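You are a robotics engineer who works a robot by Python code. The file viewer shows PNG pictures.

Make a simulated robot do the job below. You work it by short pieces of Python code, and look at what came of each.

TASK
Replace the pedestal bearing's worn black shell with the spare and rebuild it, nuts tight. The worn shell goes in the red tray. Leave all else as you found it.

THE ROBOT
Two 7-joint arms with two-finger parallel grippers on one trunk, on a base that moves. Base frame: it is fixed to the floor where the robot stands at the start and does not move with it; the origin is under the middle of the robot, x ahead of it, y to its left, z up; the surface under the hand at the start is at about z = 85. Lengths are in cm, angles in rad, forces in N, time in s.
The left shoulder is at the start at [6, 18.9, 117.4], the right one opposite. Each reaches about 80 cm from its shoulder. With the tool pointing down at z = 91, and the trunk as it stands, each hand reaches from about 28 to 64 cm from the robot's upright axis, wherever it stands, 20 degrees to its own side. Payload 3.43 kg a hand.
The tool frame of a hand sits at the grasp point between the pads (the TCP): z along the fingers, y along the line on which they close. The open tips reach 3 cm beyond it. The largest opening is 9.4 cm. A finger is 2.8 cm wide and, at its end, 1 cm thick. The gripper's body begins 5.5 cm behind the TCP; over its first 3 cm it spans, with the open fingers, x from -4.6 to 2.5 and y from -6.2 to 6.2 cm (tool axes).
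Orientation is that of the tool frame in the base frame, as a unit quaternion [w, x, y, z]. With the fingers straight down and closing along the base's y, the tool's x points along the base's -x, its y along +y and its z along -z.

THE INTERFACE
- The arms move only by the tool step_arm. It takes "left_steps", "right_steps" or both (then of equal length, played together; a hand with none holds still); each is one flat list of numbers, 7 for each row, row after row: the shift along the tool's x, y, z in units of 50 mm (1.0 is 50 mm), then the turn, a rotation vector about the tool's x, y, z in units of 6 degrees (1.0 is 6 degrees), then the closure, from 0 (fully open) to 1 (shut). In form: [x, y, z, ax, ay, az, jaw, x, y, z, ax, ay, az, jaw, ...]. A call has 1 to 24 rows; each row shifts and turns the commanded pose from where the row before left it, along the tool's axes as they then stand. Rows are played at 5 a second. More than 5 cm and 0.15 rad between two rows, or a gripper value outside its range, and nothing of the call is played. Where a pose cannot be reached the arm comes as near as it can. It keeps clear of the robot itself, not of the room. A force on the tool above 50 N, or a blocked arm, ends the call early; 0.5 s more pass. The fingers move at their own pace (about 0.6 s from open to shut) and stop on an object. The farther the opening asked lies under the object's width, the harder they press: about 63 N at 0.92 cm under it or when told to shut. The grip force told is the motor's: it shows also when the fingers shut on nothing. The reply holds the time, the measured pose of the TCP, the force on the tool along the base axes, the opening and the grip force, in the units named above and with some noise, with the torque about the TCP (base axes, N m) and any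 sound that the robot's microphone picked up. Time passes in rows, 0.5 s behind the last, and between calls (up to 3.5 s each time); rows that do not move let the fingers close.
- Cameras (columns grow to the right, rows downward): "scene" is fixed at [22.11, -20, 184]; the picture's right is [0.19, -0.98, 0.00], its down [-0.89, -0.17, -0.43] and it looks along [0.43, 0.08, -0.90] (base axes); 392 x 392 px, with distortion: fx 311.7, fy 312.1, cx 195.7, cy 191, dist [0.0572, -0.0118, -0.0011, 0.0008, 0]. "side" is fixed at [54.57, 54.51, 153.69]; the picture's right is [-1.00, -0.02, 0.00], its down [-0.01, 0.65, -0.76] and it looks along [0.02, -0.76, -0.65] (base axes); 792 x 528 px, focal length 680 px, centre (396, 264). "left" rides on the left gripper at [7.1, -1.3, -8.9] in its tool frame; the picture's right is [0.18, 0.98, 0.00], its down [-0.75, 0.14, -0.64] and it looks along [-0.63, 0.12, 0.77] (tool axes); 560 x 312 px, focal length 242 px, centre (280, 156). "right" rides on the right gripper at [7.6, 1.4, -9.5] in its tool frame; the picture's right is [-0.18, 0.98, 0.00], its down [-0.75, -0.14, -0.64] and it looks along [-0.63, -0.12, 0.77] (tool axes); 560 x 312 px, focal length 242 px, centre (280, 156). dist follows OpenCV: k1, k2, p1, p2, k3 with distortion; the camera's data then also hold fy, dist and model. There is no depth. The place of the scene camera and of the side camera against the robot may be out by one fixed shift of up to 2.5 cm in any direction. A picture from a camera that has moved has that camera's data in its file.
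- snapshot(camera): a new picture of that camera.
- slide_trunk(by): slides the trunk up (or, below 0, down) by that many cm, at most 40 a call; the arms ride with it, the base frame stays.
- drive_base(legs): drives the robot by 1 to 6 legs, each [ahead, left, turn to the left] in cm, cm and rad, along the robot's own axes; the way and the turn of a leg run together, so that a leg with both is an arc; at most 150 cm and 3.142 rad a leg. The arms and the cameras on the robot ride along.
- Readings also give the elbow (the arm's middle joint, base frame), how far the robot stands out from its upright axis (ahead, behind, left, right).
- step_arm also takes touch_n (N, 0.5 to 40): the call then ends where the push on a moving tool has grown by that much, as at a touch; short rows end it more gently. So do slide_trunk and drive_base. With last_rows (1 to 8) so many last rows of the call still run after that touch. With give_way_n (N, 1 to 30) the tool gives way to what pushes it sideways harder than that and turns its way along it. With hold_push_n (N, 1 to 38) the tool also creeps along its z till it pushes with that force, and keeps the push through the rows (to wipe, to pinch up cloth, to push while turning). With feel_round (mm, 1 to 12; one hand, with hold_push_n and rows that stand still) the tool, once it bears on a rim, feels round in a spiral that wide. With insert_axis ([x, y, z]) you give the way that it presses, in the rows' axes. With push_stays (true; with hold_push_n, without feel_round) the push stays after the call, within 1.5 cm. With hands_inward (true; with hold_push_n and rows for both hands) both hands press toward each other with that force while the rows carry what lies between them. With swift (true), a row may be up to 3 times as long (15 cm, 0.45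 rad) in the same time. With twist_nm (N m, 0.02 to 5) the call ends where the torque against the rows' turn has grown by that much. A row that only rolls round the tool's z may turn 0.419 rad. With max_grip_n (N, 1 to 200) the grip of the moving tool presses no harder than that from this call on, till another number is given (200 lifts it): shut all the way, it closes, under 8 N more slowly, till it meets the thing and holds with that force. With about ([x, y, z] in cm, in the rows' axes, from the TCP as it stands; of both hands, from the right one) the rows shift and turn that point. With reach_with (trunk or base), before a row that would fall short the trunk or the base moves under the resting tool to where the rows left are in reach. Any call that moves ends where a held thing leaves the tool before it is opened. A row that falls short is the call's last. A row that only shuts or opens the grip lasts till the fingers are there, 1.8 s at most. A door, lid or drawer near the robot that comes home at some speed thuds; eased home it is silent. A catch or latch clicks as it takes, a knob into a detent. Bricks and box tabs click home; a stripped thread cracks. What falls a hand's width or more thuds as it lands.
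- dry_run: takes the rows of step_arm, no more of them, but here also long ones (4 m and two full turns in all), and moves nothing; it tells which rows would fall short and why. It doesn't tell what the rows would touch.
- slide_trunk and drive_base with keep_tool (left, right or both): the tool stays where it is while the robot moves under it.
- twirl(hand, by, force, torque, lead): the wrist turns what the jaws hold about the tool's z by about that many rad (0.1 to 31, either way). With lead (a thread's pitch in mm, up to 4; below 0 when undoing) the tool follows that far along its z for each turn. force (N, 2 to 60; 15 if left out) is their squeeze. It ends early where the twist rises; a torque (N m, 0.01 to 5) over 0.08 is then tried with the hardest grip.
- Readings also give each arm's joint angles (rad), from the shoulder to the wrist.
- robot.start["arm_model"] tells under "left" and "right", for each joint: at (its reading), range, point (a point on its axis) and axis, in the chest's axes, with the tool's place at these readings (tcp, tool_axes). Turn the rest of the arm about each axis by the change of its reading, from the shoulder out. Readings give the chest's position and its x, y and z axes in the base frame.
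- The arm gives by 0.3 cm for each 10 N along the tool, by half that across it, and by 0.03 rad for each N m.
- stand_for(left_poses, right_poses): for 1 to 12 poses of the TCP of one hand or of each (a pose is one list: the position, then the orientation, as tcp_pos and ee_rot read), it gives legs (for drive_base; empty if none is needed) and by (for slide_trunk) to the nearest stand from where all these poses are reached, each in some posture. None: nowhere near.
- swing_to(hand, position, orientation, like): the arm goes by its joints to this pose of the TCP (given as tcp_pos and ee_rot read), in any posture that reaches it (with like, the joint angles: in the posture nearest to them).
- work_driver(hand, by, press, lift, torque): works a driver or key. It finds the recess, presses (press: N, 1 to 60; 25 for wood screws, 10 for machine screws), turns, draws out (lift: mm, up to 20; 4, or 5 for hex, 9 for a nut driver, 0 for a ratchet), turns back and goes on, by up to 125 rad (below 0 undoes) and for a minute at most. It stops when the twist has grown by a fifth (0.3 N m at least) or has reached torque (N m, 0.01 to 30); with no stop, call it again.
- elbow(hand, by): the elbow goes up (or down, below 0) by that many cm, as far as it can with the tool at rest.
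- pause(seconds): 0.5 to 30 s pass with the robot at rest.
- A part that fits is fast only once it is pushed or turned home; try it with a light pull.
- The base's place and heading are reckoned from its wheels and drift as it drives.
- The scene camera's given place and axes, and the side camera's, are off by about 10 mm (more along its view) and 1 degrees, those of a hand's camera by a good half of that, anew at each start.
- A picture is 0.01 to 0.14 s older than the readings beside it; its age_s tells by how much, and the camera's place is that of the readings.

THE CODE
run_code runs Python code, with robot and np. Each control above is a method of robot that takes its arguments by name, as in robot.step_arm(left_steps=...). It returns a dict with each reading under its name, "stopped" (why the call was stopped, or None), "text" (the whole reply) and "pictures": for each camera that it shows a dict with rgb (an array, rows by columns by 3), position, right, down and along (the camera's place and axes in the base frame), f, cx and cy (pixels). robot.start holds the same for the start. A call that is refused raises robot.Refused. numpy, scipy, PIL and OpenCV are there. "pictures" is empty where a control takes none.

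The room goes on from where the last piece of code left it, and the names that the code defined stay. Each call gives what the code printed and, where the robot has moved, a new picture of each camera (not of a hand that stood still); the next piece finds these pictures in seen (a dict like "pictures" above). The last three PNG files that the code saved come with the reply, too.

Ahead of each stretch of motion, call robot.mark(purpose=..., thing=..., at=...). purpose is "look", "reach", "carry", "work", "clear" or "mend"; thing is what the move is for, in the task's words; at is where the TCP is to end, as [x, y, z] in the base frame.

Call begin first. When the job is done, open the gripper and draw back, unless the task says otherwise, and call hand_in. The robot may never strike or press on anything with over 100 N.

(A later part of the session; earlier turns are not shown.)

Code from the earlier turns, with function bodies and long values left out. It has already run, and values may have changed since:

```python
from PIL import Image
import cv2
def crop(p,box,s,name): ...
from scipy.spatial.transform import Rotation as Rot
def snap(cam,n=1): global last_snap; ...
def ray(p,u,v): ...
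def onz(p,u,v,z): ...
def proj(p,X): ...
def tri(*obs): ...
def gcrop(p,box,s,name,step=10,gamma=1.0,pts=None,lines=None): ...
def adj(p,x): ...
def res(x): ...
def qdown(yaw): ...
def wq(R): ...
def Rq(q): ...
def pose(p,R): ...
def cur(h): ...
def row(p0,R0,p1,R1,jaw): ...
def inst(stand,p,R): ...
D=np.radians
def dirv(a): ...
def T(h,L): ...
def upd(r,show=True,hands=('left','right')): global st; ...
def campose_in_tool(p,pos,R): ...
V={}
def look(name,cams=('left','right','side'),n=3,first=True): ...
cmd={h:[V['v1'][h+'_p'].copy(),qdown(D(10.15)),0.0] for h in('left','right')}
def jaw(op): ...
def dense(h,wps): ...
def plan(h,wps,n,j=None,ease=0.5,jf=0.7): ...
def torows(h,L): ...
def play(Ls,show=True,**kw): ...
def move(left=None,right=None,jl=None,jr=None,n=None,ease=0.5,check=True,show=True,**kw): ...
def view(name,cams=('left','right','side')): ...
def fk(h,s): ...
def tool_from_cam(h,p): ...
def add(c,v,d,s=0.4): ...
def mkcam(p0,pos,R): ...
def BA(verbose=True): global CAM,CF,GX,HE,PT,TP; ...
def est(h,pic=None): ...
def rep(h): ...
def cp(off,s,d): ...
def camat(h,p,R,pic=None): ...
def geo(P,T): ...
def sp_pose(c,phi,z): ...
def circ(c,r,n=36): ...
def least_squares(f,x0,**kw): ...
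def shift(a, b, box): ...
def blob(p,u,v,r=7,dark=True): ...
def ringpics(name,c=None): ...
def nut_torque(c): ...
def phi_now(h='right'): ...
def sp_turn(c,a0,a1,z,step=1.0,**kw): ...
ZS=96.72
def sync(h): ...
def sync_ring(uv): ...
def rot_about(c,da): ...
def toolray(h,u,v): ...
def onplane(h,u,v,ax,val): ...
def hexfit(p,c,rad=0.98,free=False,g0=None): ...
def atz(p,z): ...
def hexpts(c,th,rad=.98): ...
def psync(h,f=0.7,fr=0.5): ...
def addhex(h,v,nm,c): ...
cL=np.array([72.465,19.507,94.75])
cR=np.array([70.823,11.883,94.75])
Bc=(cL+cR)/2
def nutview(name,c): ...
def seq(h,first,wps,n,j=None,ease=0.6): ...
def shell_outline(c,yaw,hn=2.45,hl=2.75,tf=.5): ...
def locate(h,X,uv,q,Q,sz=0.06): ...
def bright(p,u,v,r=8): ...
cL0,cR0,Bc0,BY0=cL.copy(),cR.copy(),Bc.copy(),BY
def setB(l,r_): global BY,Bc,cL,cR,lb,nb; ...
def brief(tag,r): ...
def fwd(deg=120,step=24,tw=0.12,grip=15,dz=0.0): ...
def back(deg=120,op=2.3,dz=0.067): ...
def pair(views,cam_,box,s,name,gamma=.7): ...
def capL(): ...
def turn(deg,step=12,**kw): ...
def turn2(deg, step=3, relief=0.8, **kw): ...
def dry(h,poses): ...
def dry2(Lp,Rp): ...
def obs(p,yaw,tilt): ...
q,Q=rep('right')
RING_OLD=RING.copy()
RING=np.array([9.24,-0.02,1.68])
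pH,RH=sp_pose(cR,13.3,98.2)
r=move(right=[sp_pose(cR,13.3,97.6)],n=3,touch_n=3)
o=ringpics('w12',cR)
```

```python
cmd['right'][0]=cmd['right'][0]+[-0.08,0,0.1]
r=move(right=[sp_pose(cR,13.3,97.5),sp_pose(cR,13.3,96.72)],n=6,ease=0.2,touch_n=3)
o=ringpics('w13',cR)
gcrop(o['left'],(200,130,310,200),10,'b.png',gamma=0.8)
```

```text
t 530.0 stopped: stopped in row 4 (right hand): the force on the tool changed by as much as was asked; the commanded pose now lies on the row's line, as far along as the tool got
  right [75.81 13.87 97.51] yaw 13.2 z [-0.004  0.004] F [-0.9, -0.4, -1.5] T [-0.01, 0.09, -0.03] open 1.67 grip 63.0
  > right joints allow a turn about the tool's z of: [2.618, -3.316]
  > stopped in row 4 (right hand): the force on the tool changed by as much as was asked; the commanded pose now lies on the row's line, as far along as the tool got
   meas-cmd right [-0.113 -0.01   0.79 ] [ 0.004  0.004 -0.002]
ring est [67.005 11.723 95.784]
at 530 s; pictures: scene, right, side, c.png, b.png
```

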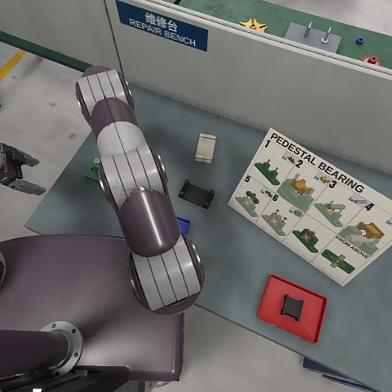

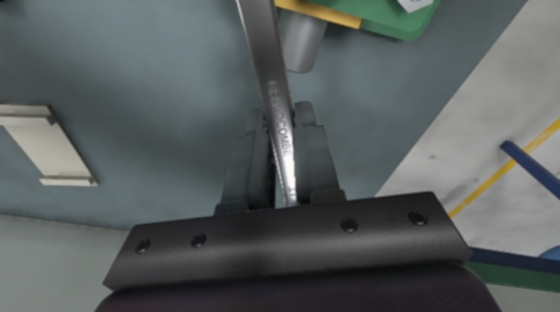

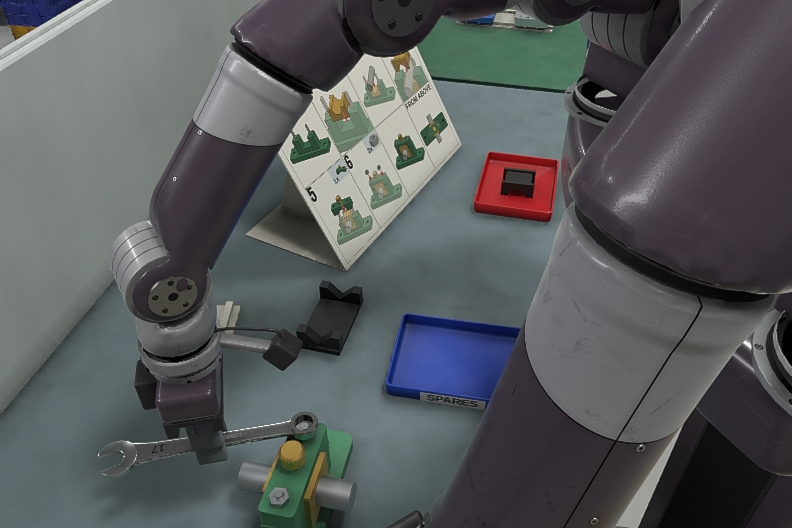

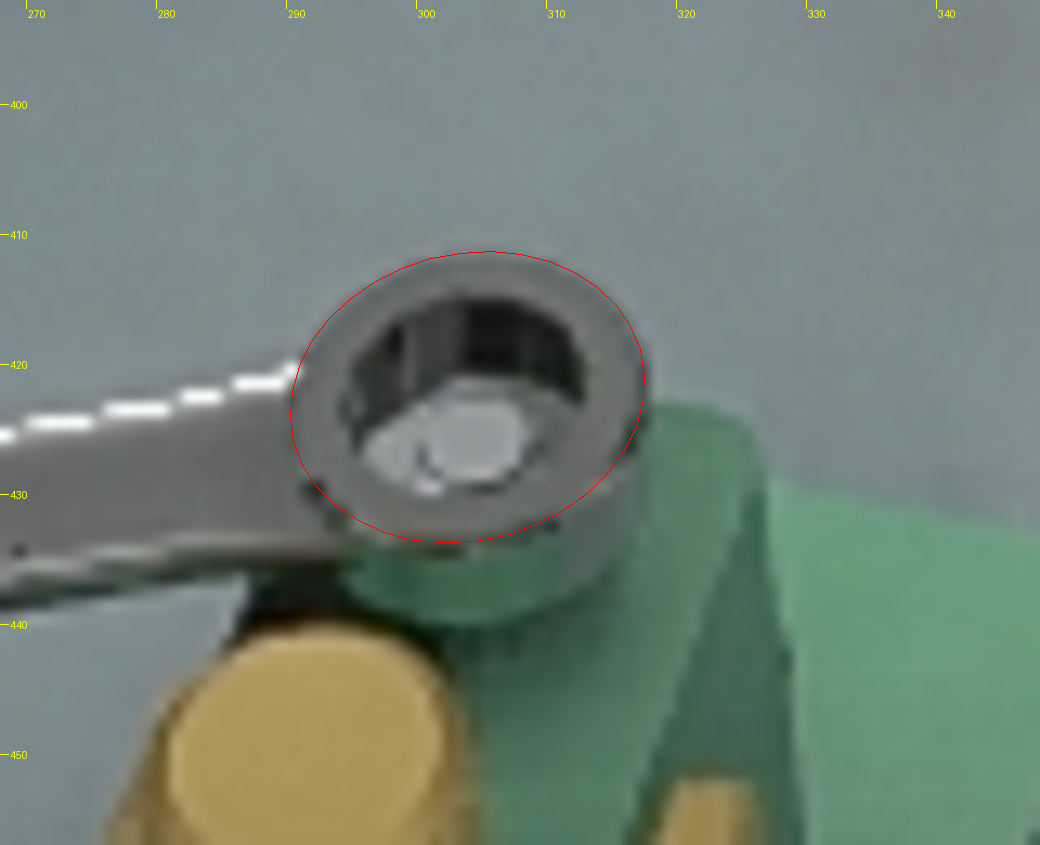

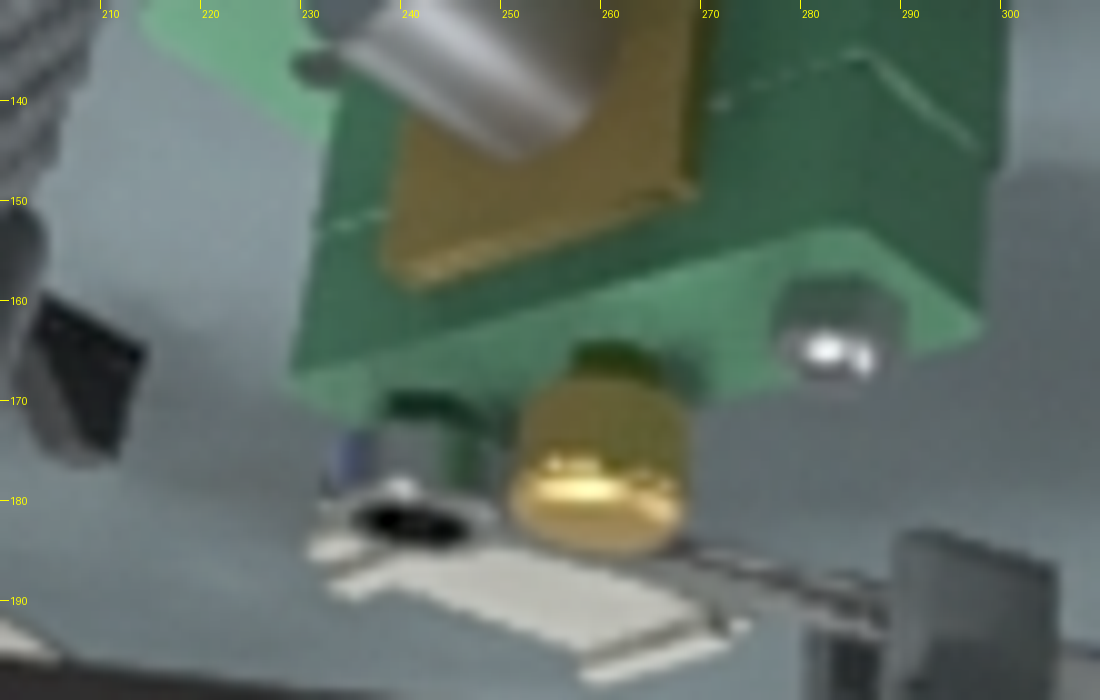

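```python
def ringfit(pic,c0,rad=0.93):
    from scipy.ndimage import map_coordinates as mc
    from scipy.optimize import minimize
    g=cv2.GaussianBlur(np.asarray(pic['rgb']).astype(float).mean(2),(0,0),0.5)
    A=np.array([dirv(a) for a in np.linspace(190,390,50)])
    def s(x):
        c=c0+[x[0],x[1],0];f=lambda X:mc(g,(proj(CF['side'],X)-.5)[:,::-1].T,order=1)
        return -(np.tanh((f(c+A*(rad+.07))-f(c+A*(rad-.07)))/30)).mean()
    b=min((s([dx,dy]),dx,dy) for dx in np.arange(-.4,.41,.05) for dy in np.arange(-.4,.41,.05))
    m=minimize(s,b[1:],method='Nelder-Mead',options={'initial_simplex':np.array(b[1:])+np.r_[np.zeros((1,2)),np.eye(2)*.03]})
    return m.x.round(3),round(-m.fun,2)
for k,c,RG in(('v7',cL0,RING_OLD),('v8',cL0,RING_OLD),('v10',cR0,RING_OLD),('v11',cR0,RING_OLD),('v12',cR0,RING_OLD),('w11',cR,RING),('w12',cR,RING),('w13',cR,RING)):
    o=V[k];z=(o['right_p']+o['right_R'].apply(RG))[2];print(k,round(z,2),ringfit(o['side'],atz(c,z)))
sc=dict(CF['side'],rgb=V['v5']['side']['rgb']);print(hexfit(sc,atz(cL0,94.75),free=True),hexfit(sc,atz(cR0,94.75),free=True))
q,Q=est('left');lc=camat('left',q,Q)
ims=[]
for k in('w9','w13'):
    Ls=[proj(lc,hexpts(cL,-4.7)),proj(lc,circ(atz(Bc,96.55),1.05))]+([proj(lc,hexpts(cR,-16.7))] if k=='w9' else [proj(lc,circ(atz(cR,95.75),0.93))])
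    gcrop(V[k]['left'],(225,150,300,195),16,'t.png',gamma=0.8,lines=Ls);ims.append(np.array(Image.open('t.png')))
Image.fromarray(np.vstack(ims)).save('a.png')
```

```text
v7 95.88 (array([-0.008, -0.086]), np.float64(0.84))
v8 95.12 (array([ 0.02 , -0.072]), np.float64(0.75))
v10 95.86 (array([0.1  , 0.125]), np.float64(0.87))
v11 95.9 (array([-0.036, -0.075]), np.float64(0.89))
v12 95.13 (array([-0.054, -0.045]), np.float64(0.59))
w11 96.41 (array([-0.046, -0.106]), np.float64(0.7))
w12 96.15 (array([-0.076,  0.024]), np.float64(0.88))
w13 95.86 (array([0.025, 0.044]), np.float64(0.82))
(np.float64(-10.8), array([72.456, 19.543, 94.75 ]), np.float64(35.5)) (np.float64(-13.3), array([70.812, 11.897, 94.75 ]), np.float64(36.2))
at 530 s; pictures: t.png, a.png
```

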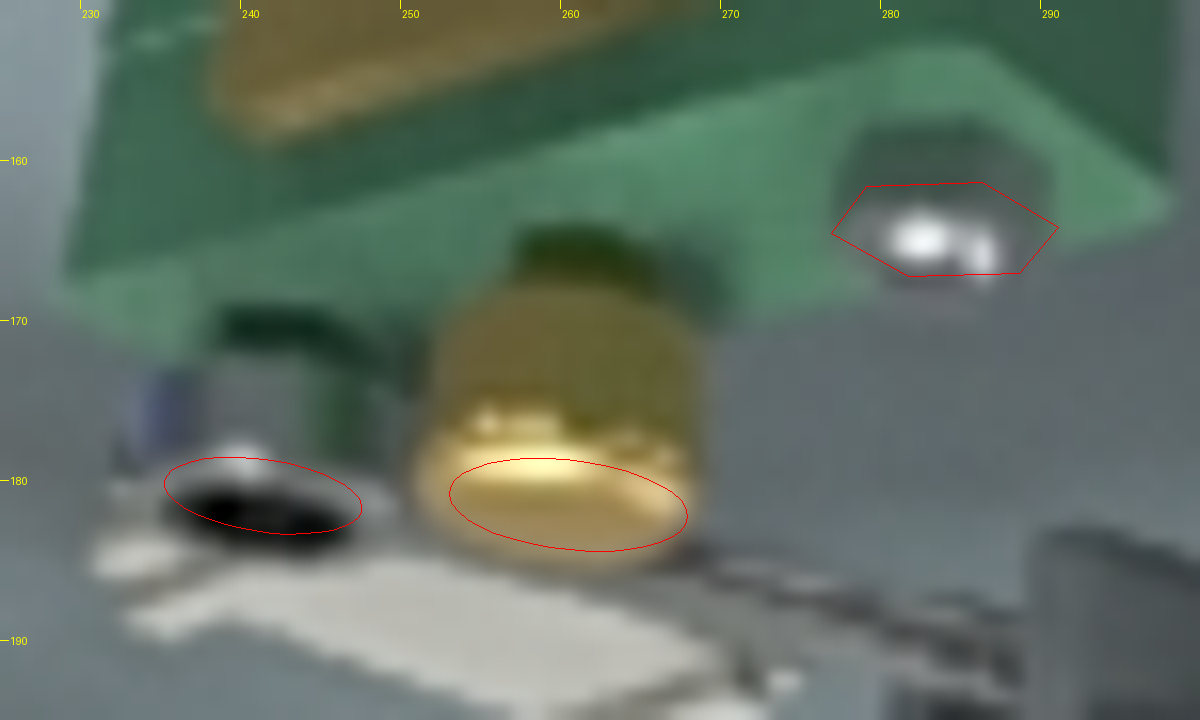

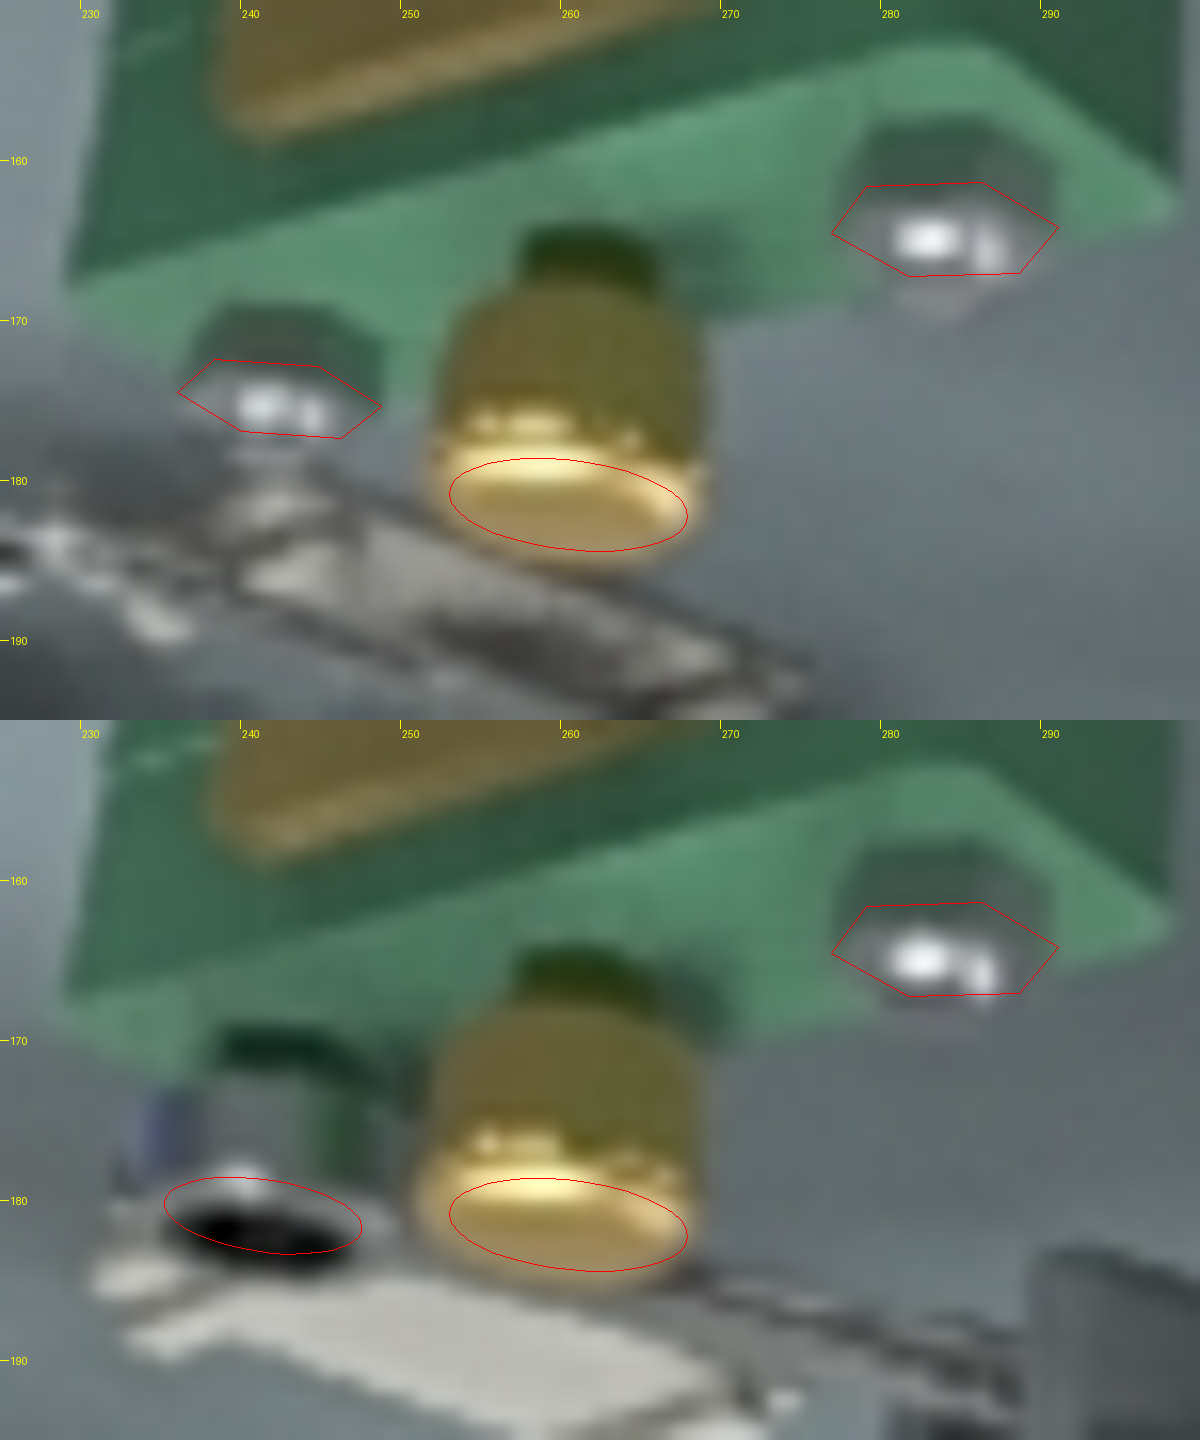

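```python
q,Q=est('right');z=q[2]
cmd['right'][1]=Q;cmd['right'][0]=atz(cR+[0.045,0.09,0],(q+Q.apply(RING))[2])-Q.apply(RING)
L=[(*sp_pose(cR,a,zz),1.0) for a,zz in((13.3,z+0.02),(13.3,z-0.1),(15.3,z-0.2),(11.3,z-0.3),(13.3,z-0.45),(13.3,z-0.6),(13.3,96.72))]
r=play({'right':L},touch_n=5)
o=ringpics('w14',cR)
z=(o['right_p']+o['right_R'].apply(RING))[2];print(z,ringfit(o['side'],atz(cR,z)))
gcrop(o['left'],(200,130,310,200),10,'b.png',gamma=0.8)
```

```text
t 531.4 stopped: stopped in row 4 (right hand): the force on the tool changed by as much as was asked; the commanded pose now lies on the row's line, as far along as the tool got
  right [75.73 14.1  97.33] yaw 15.1 z [ 0.003 -0.006] F [-0.2, -0.3, 1.0] T [-0.02, 0.18, -0.02] open 1.67 grip 63.5
  > right joints allow a turn about the tool's z of: [2.618, -3.316]
  > stopped in row 4 (right hand): the force on the tool changed by as much as was asked; the commanded pose now lies on the row's line, as far along as the tool got
   meas-cmd right [-0.193  0.22   0.61 ] [-0.006 -0.003  0.031]
ring est [66.947 11.671 95.657]
95.63909856572717 (array([ 0.075, -0.209]), np.float64(0.89))
at 531 s; pictures: scene, side, c.png, b.png
```

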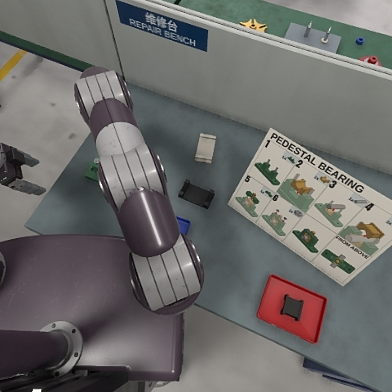

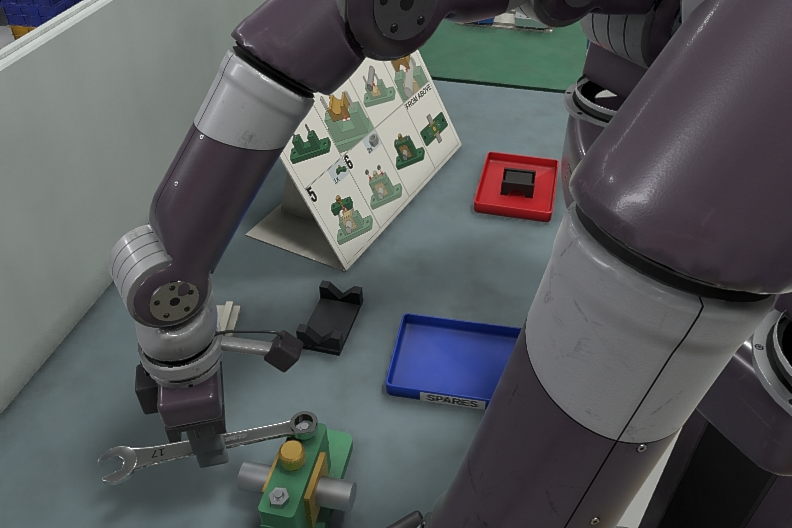

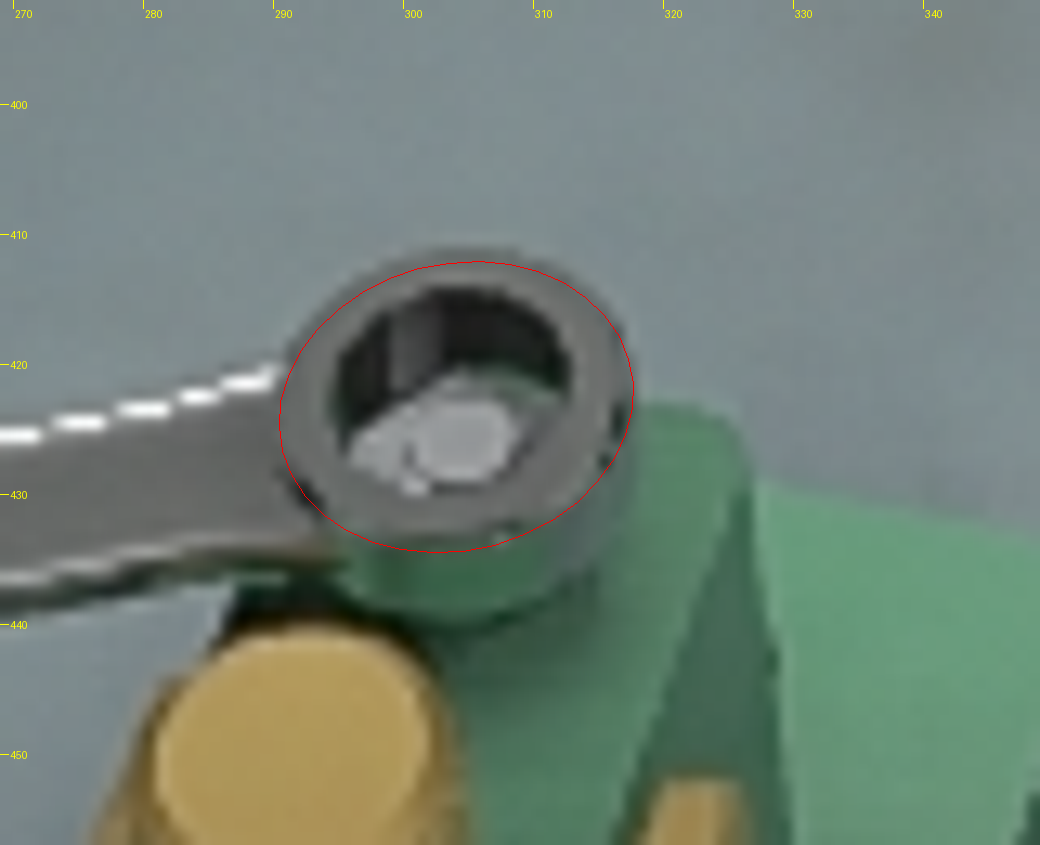

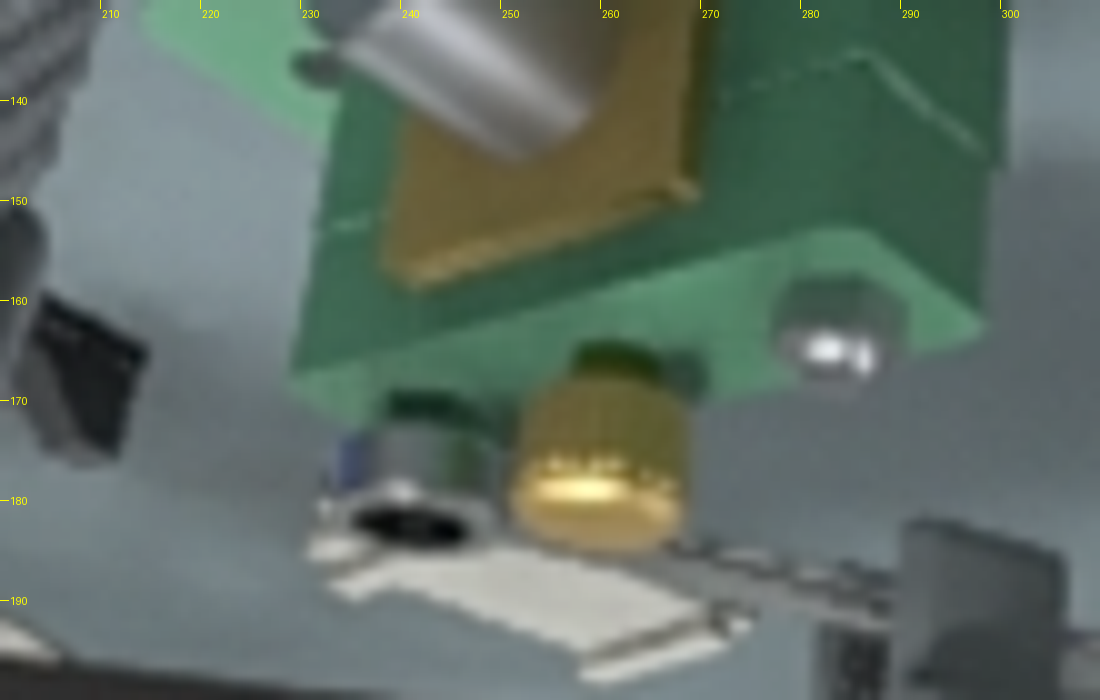

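```python
ims=[]
for k,c,a in(('v11',cR0,-13.3),('w13',cR,-16.7),('w14',cR,-16.7),('v12',cR0,-13.3),('w9',cR,-16.7),('w11',cR,-16.7)):
    u,v=proj(CF['side'],atz(c,95.5))[0].round().astype(int)
    gcrop(V[k]['side'],(u-17,v-17,u+17,v+17),16,'t.png',gamma=0.7,pts=proj(CF['side'],hexpts(atz(c,94.75),a)));ims.append(np.array(Image.open('t.png')))
Image.fromarray(np.vstack([np.hstack(ims[:3]),np.hstack(ims[3:])])).save('a.png')
import os;os.remove('t.png')
Image.fromarray(np.hstack([V['w12']['right']['rgb'][:230,180:400],V['w14']['right']['rgb'][:230,180:400]])).resize((1760,920),Image.BICUBIC).save('b.png')
```

```text
at 531 s; pictures: a.png, b.png
```

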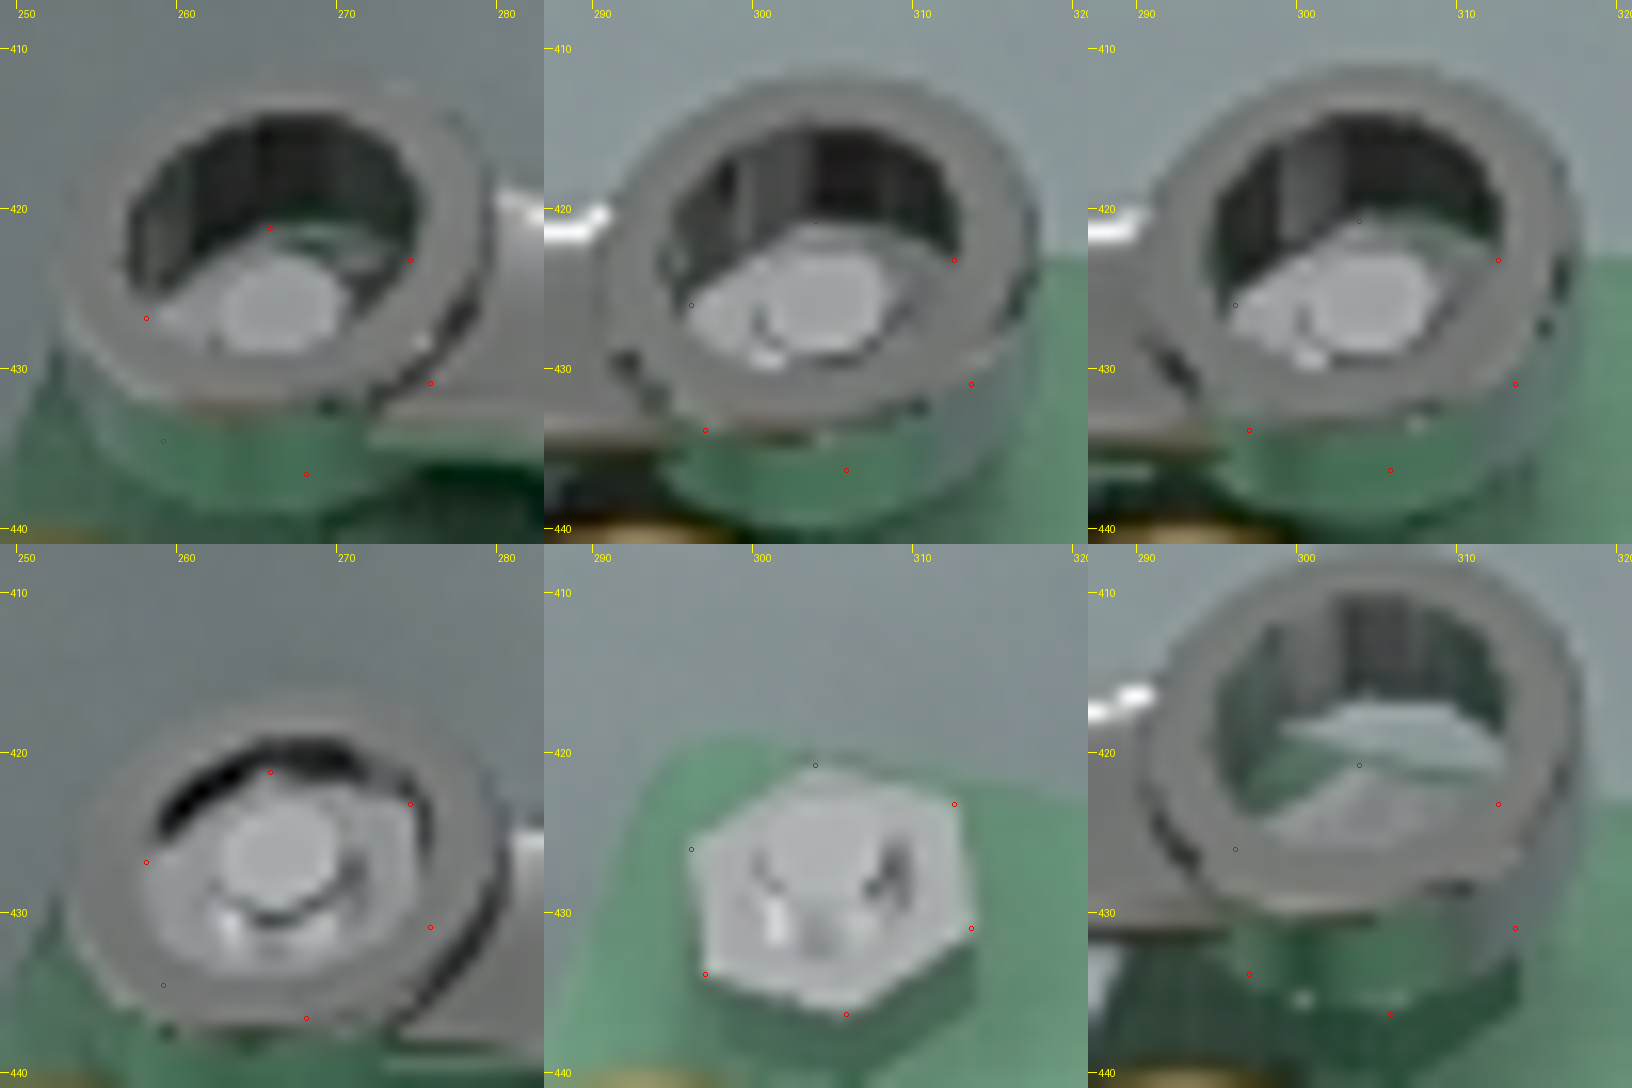

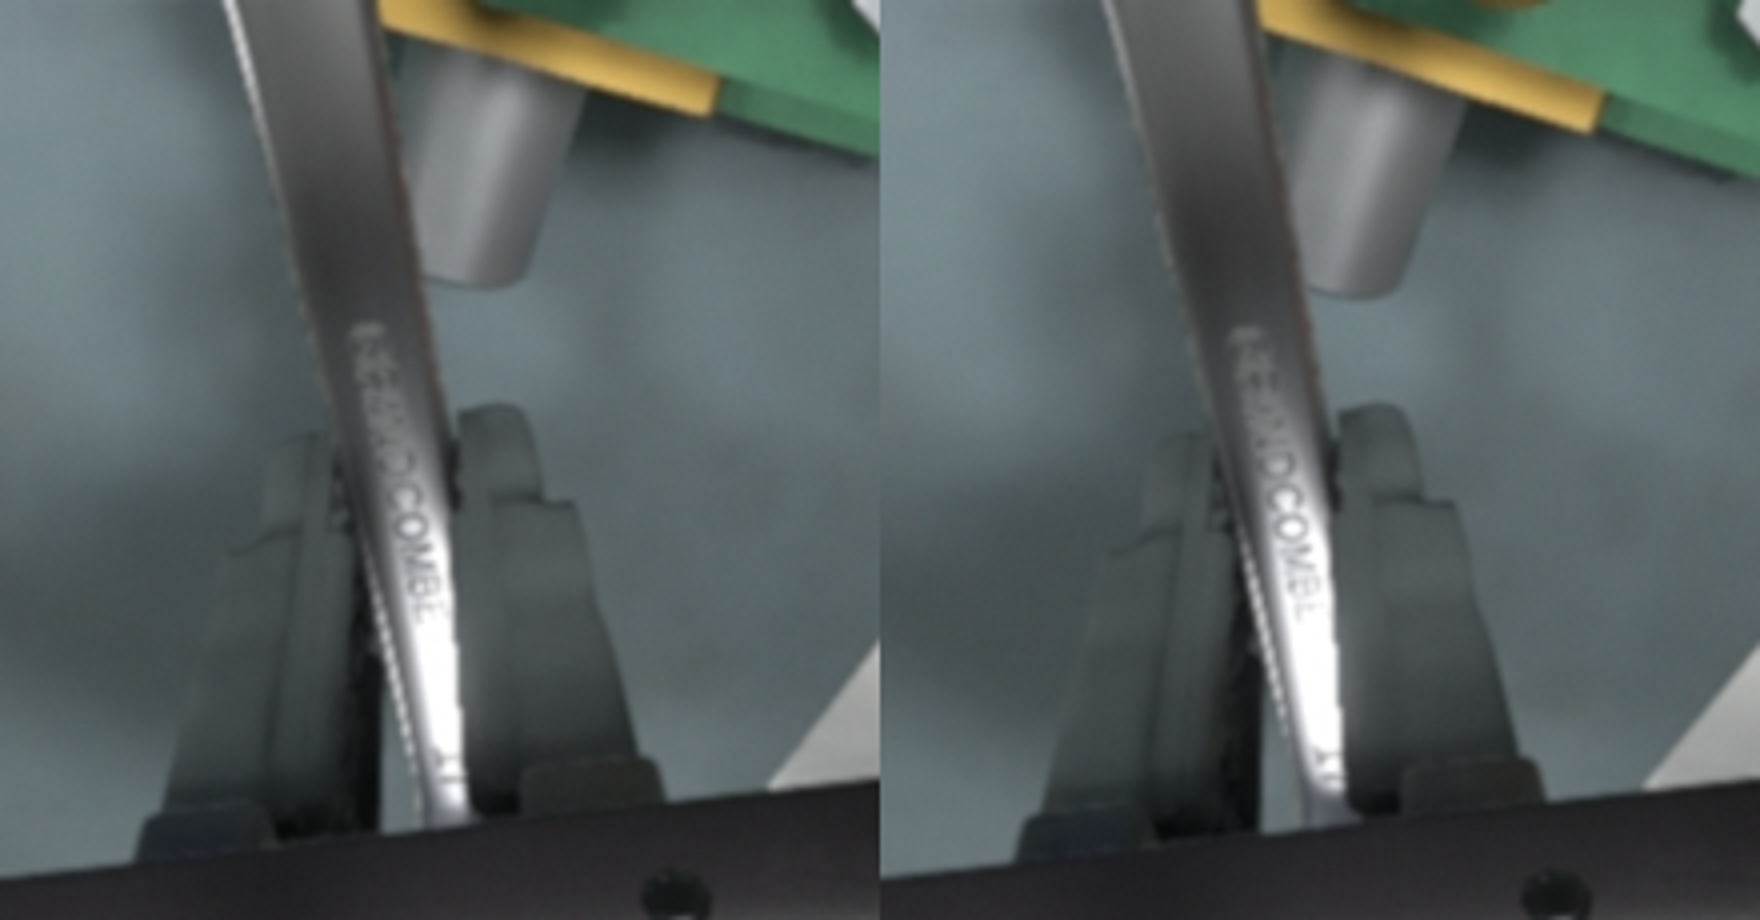

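```python
RING=np.array([9.27,-0.02,1.55])
q,Q=est('right');z=q[2]
cmd['right'][1]=Q;cmd['right'][0]=atz(cR+[0.09,-0.01,0],(q+Q.apply(RING))[2])-Q.apply(RING)
L=[(*sp_pose(cR+[dx,0,0],a,zz),1.0) for dx,a,zz in((0.03,14.2,z),(-0.01,13.3,z),(-0.02,13.3,z-0.03),(0,13.3,z-0.1),(0,13.3,z-0.25),(0,13.3,z-0.45),(0,13.3,96.62))]
r=play({'right':L},touch_n=4)
o=ringpics('w15',cR)
z=(o['right_p']+o['right_R'].apply(RING))[2];print(z,ringfit(o['side'],atz(cR,z)))
gcrop(o['left'],(200,130,310,200),10,'b.png',gamma=0.8)
```

```text
t 533.3 stopped: None
  right [75.8  13.79 96.79] yaw 13.6 z [-0.008  0.003] F [-1.5, -1.0, 3.7] T [-0.08, 0.43, -0.03] open 1.67 grip 63.0
  > right joints allow a turn about the tool's z of: [2.618, -3.316]
   meas-cmd right [-0.152 -0.097  0.17 ] [0.003 0.008 0.004]
ring est [66.777 11.645 95.222]
95.30922960460724 (array([ 0.018, -0.559]), np.float64(0.8))
at 533 s; pictures: scene, right, side, c.png, b.png
```

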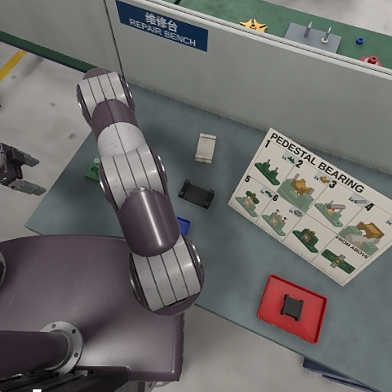

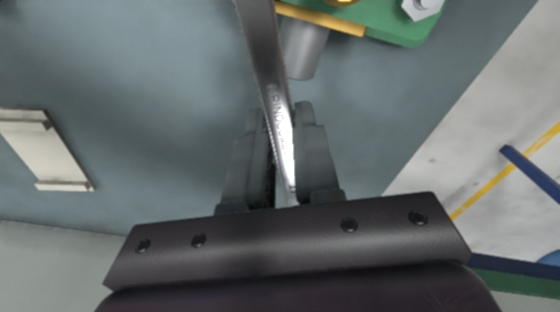

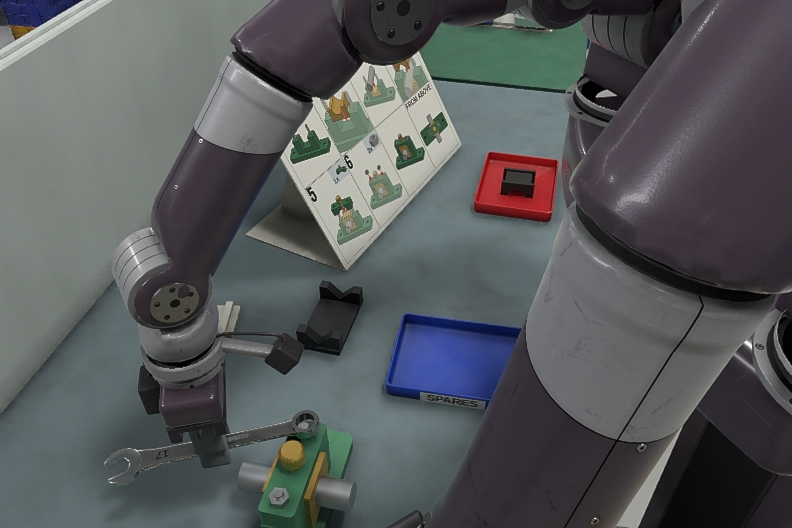

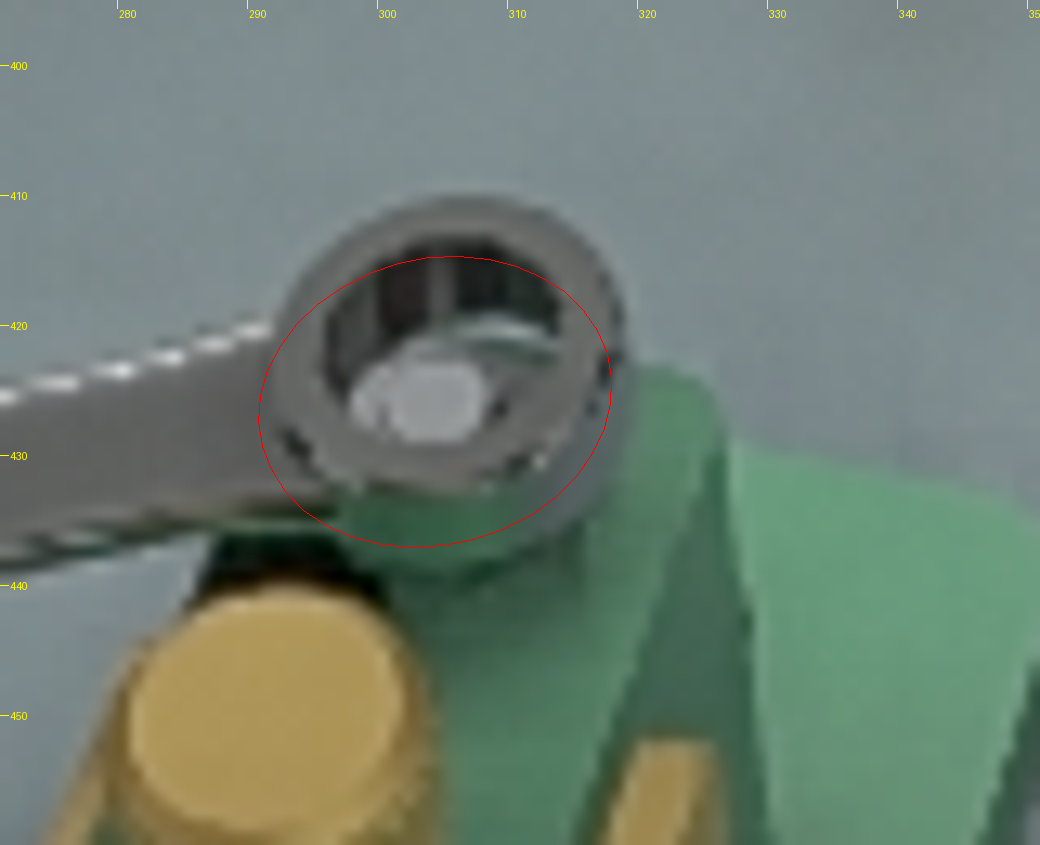

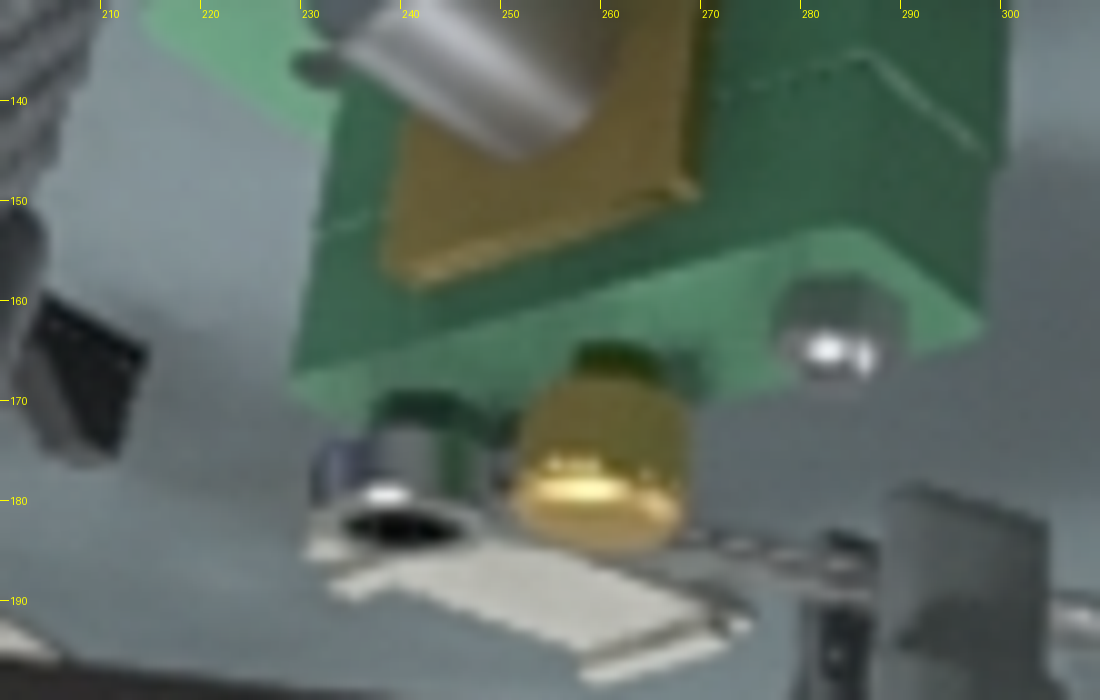

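```python
DELTA=4.4
def ringT(d):return np.array([9.24*np.cos(D(d))-0.42*np.sin(D(d)),-0.02,2.1-9.24*np.sin(D(d))-0.42*np.cos(D(d))])
RING=ringT(DELTA)
def sp2(c,phi,zr,tilt=0.,off=0.):
    R=qdown(D(phi))*Rot.from_rotvec([0,-D(DELTA-tilt),0]);return atz(c,zr)+off*dirv(phi)-R.apply(RING),R
robot.mark(purpose='mend',thing='spanner on to the right nut',at=[float(x) for x in sp2(cR,13.3,95.05)[0]])
# commanded (unloaded) place of the ring as it stands
cmd['right'][0],cmd['right'][1]=sp2(cR+[-0.06,-0.08,0],13.3,95.86-0.23,DELTA)
L=[(*sp2(cR+d,13.3,zz,DELTA,off),1.0) for d,zz,off in(([-0.04,-0.06,0],95.88,0.02),([0,0,0],95.92,0.15),([0,0,0],95.8,0.28),([0,0,0],95.62,0.28))]
r=play({'right':L})
o=ringpics('w16',cR)
print(ringfit(o['side'],atz(cR,95.74)))
gcrop(o['left'],(200,130,310,200),10,'b.png',gamma=0.8)
```

```text
t 534.3 stopped: None
  right [76.23 13.99 96.48] yaw 13.7 z [-0.008  0.003] F [-0.7, -1.8, 3.7] T [-0.07, 0.36, 0.09] open 1.67 grip 62.9
  > right joints allow a turn about the tool's z of: [2.618, -3.316]
   meas-cmd right [ 0.093  0.059 -0.112] [0.003 0.008 0.006]
ring est [67.278 11.858 95.676]
(array([ 0.284, -0.018]), np.float64(0.9))
at 534 s; pictures: scene, right, side, c.png, b.png
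```

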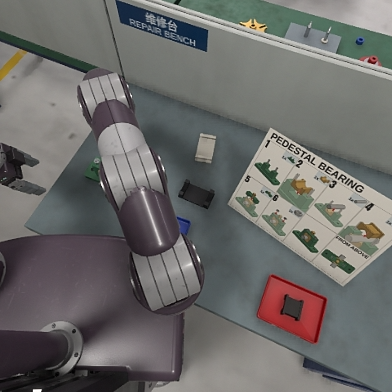

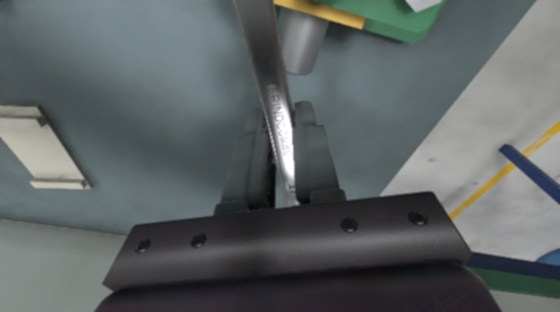

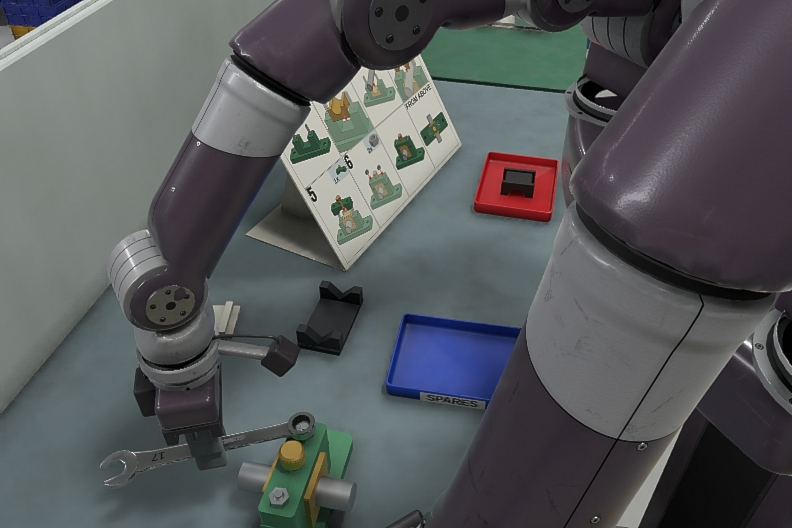

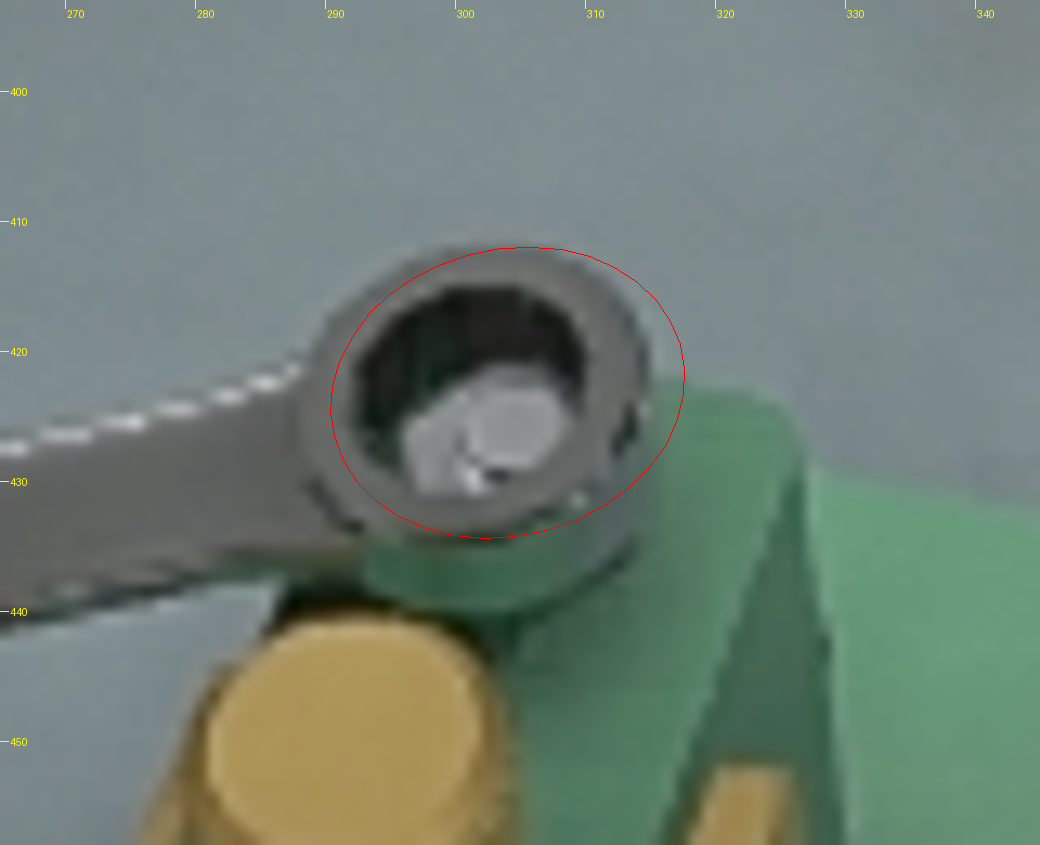

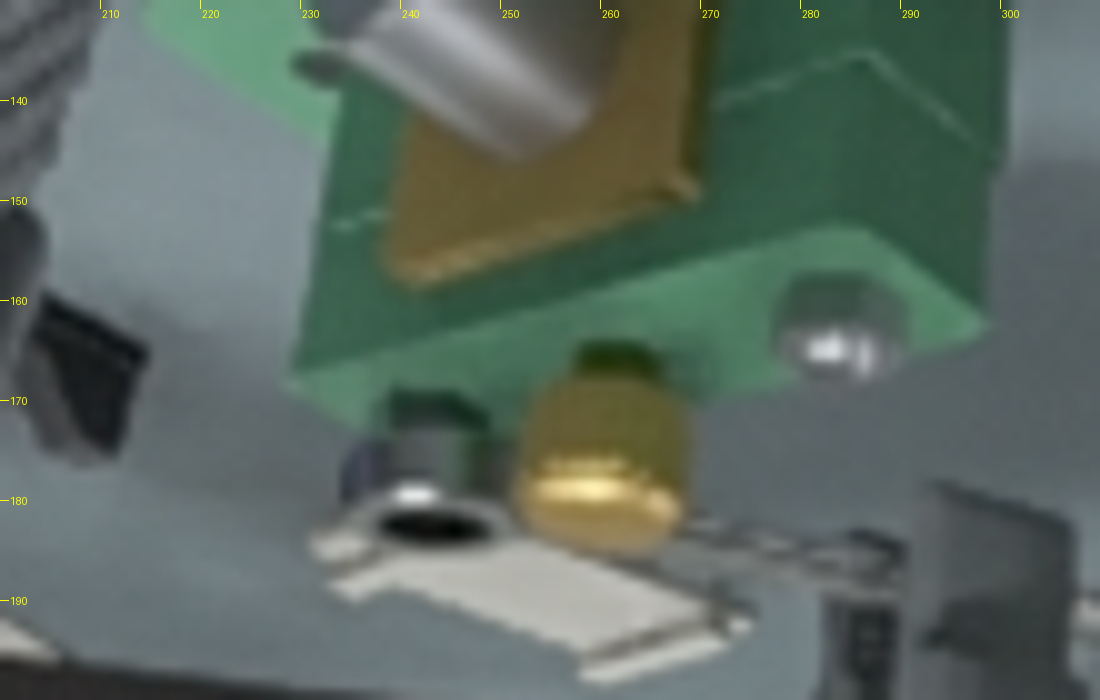

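```python
L=[(*sp2(cR,13.3,95.64,DELTA,off),1.0) for off in(0.18,0.09,0.03,-0.03,-0.08)]
r=play({'right':L})
o=ringpics('w17',cR)
print(ringfit(o['side'],atz(cR,95.74)))
gcrop(o['left'],(200,130,310,200),10,'b.png',gamma=0.8)
```

```text
t 535.4 stopped: None
  right [75.99 14.02 96.61] yaw 13.6 z [-0.002  0.004] F [3.9, 0.8, 2.7] T [-0.08, 0.33, 0.03] open 1.67 grip 63.0
  > right joints allow a turn about the tool's z of: [2.618, -3.316]
   meas-cmd right [ 0.203  0.172 -0.002] [0.004 0.002 0.004]
ring est [67.027 11.828 95.662]
(array([ 0.178, -0.027]), np.float64(0.8))
at 535 s; pictures: scene, side, c.png, b.png
```

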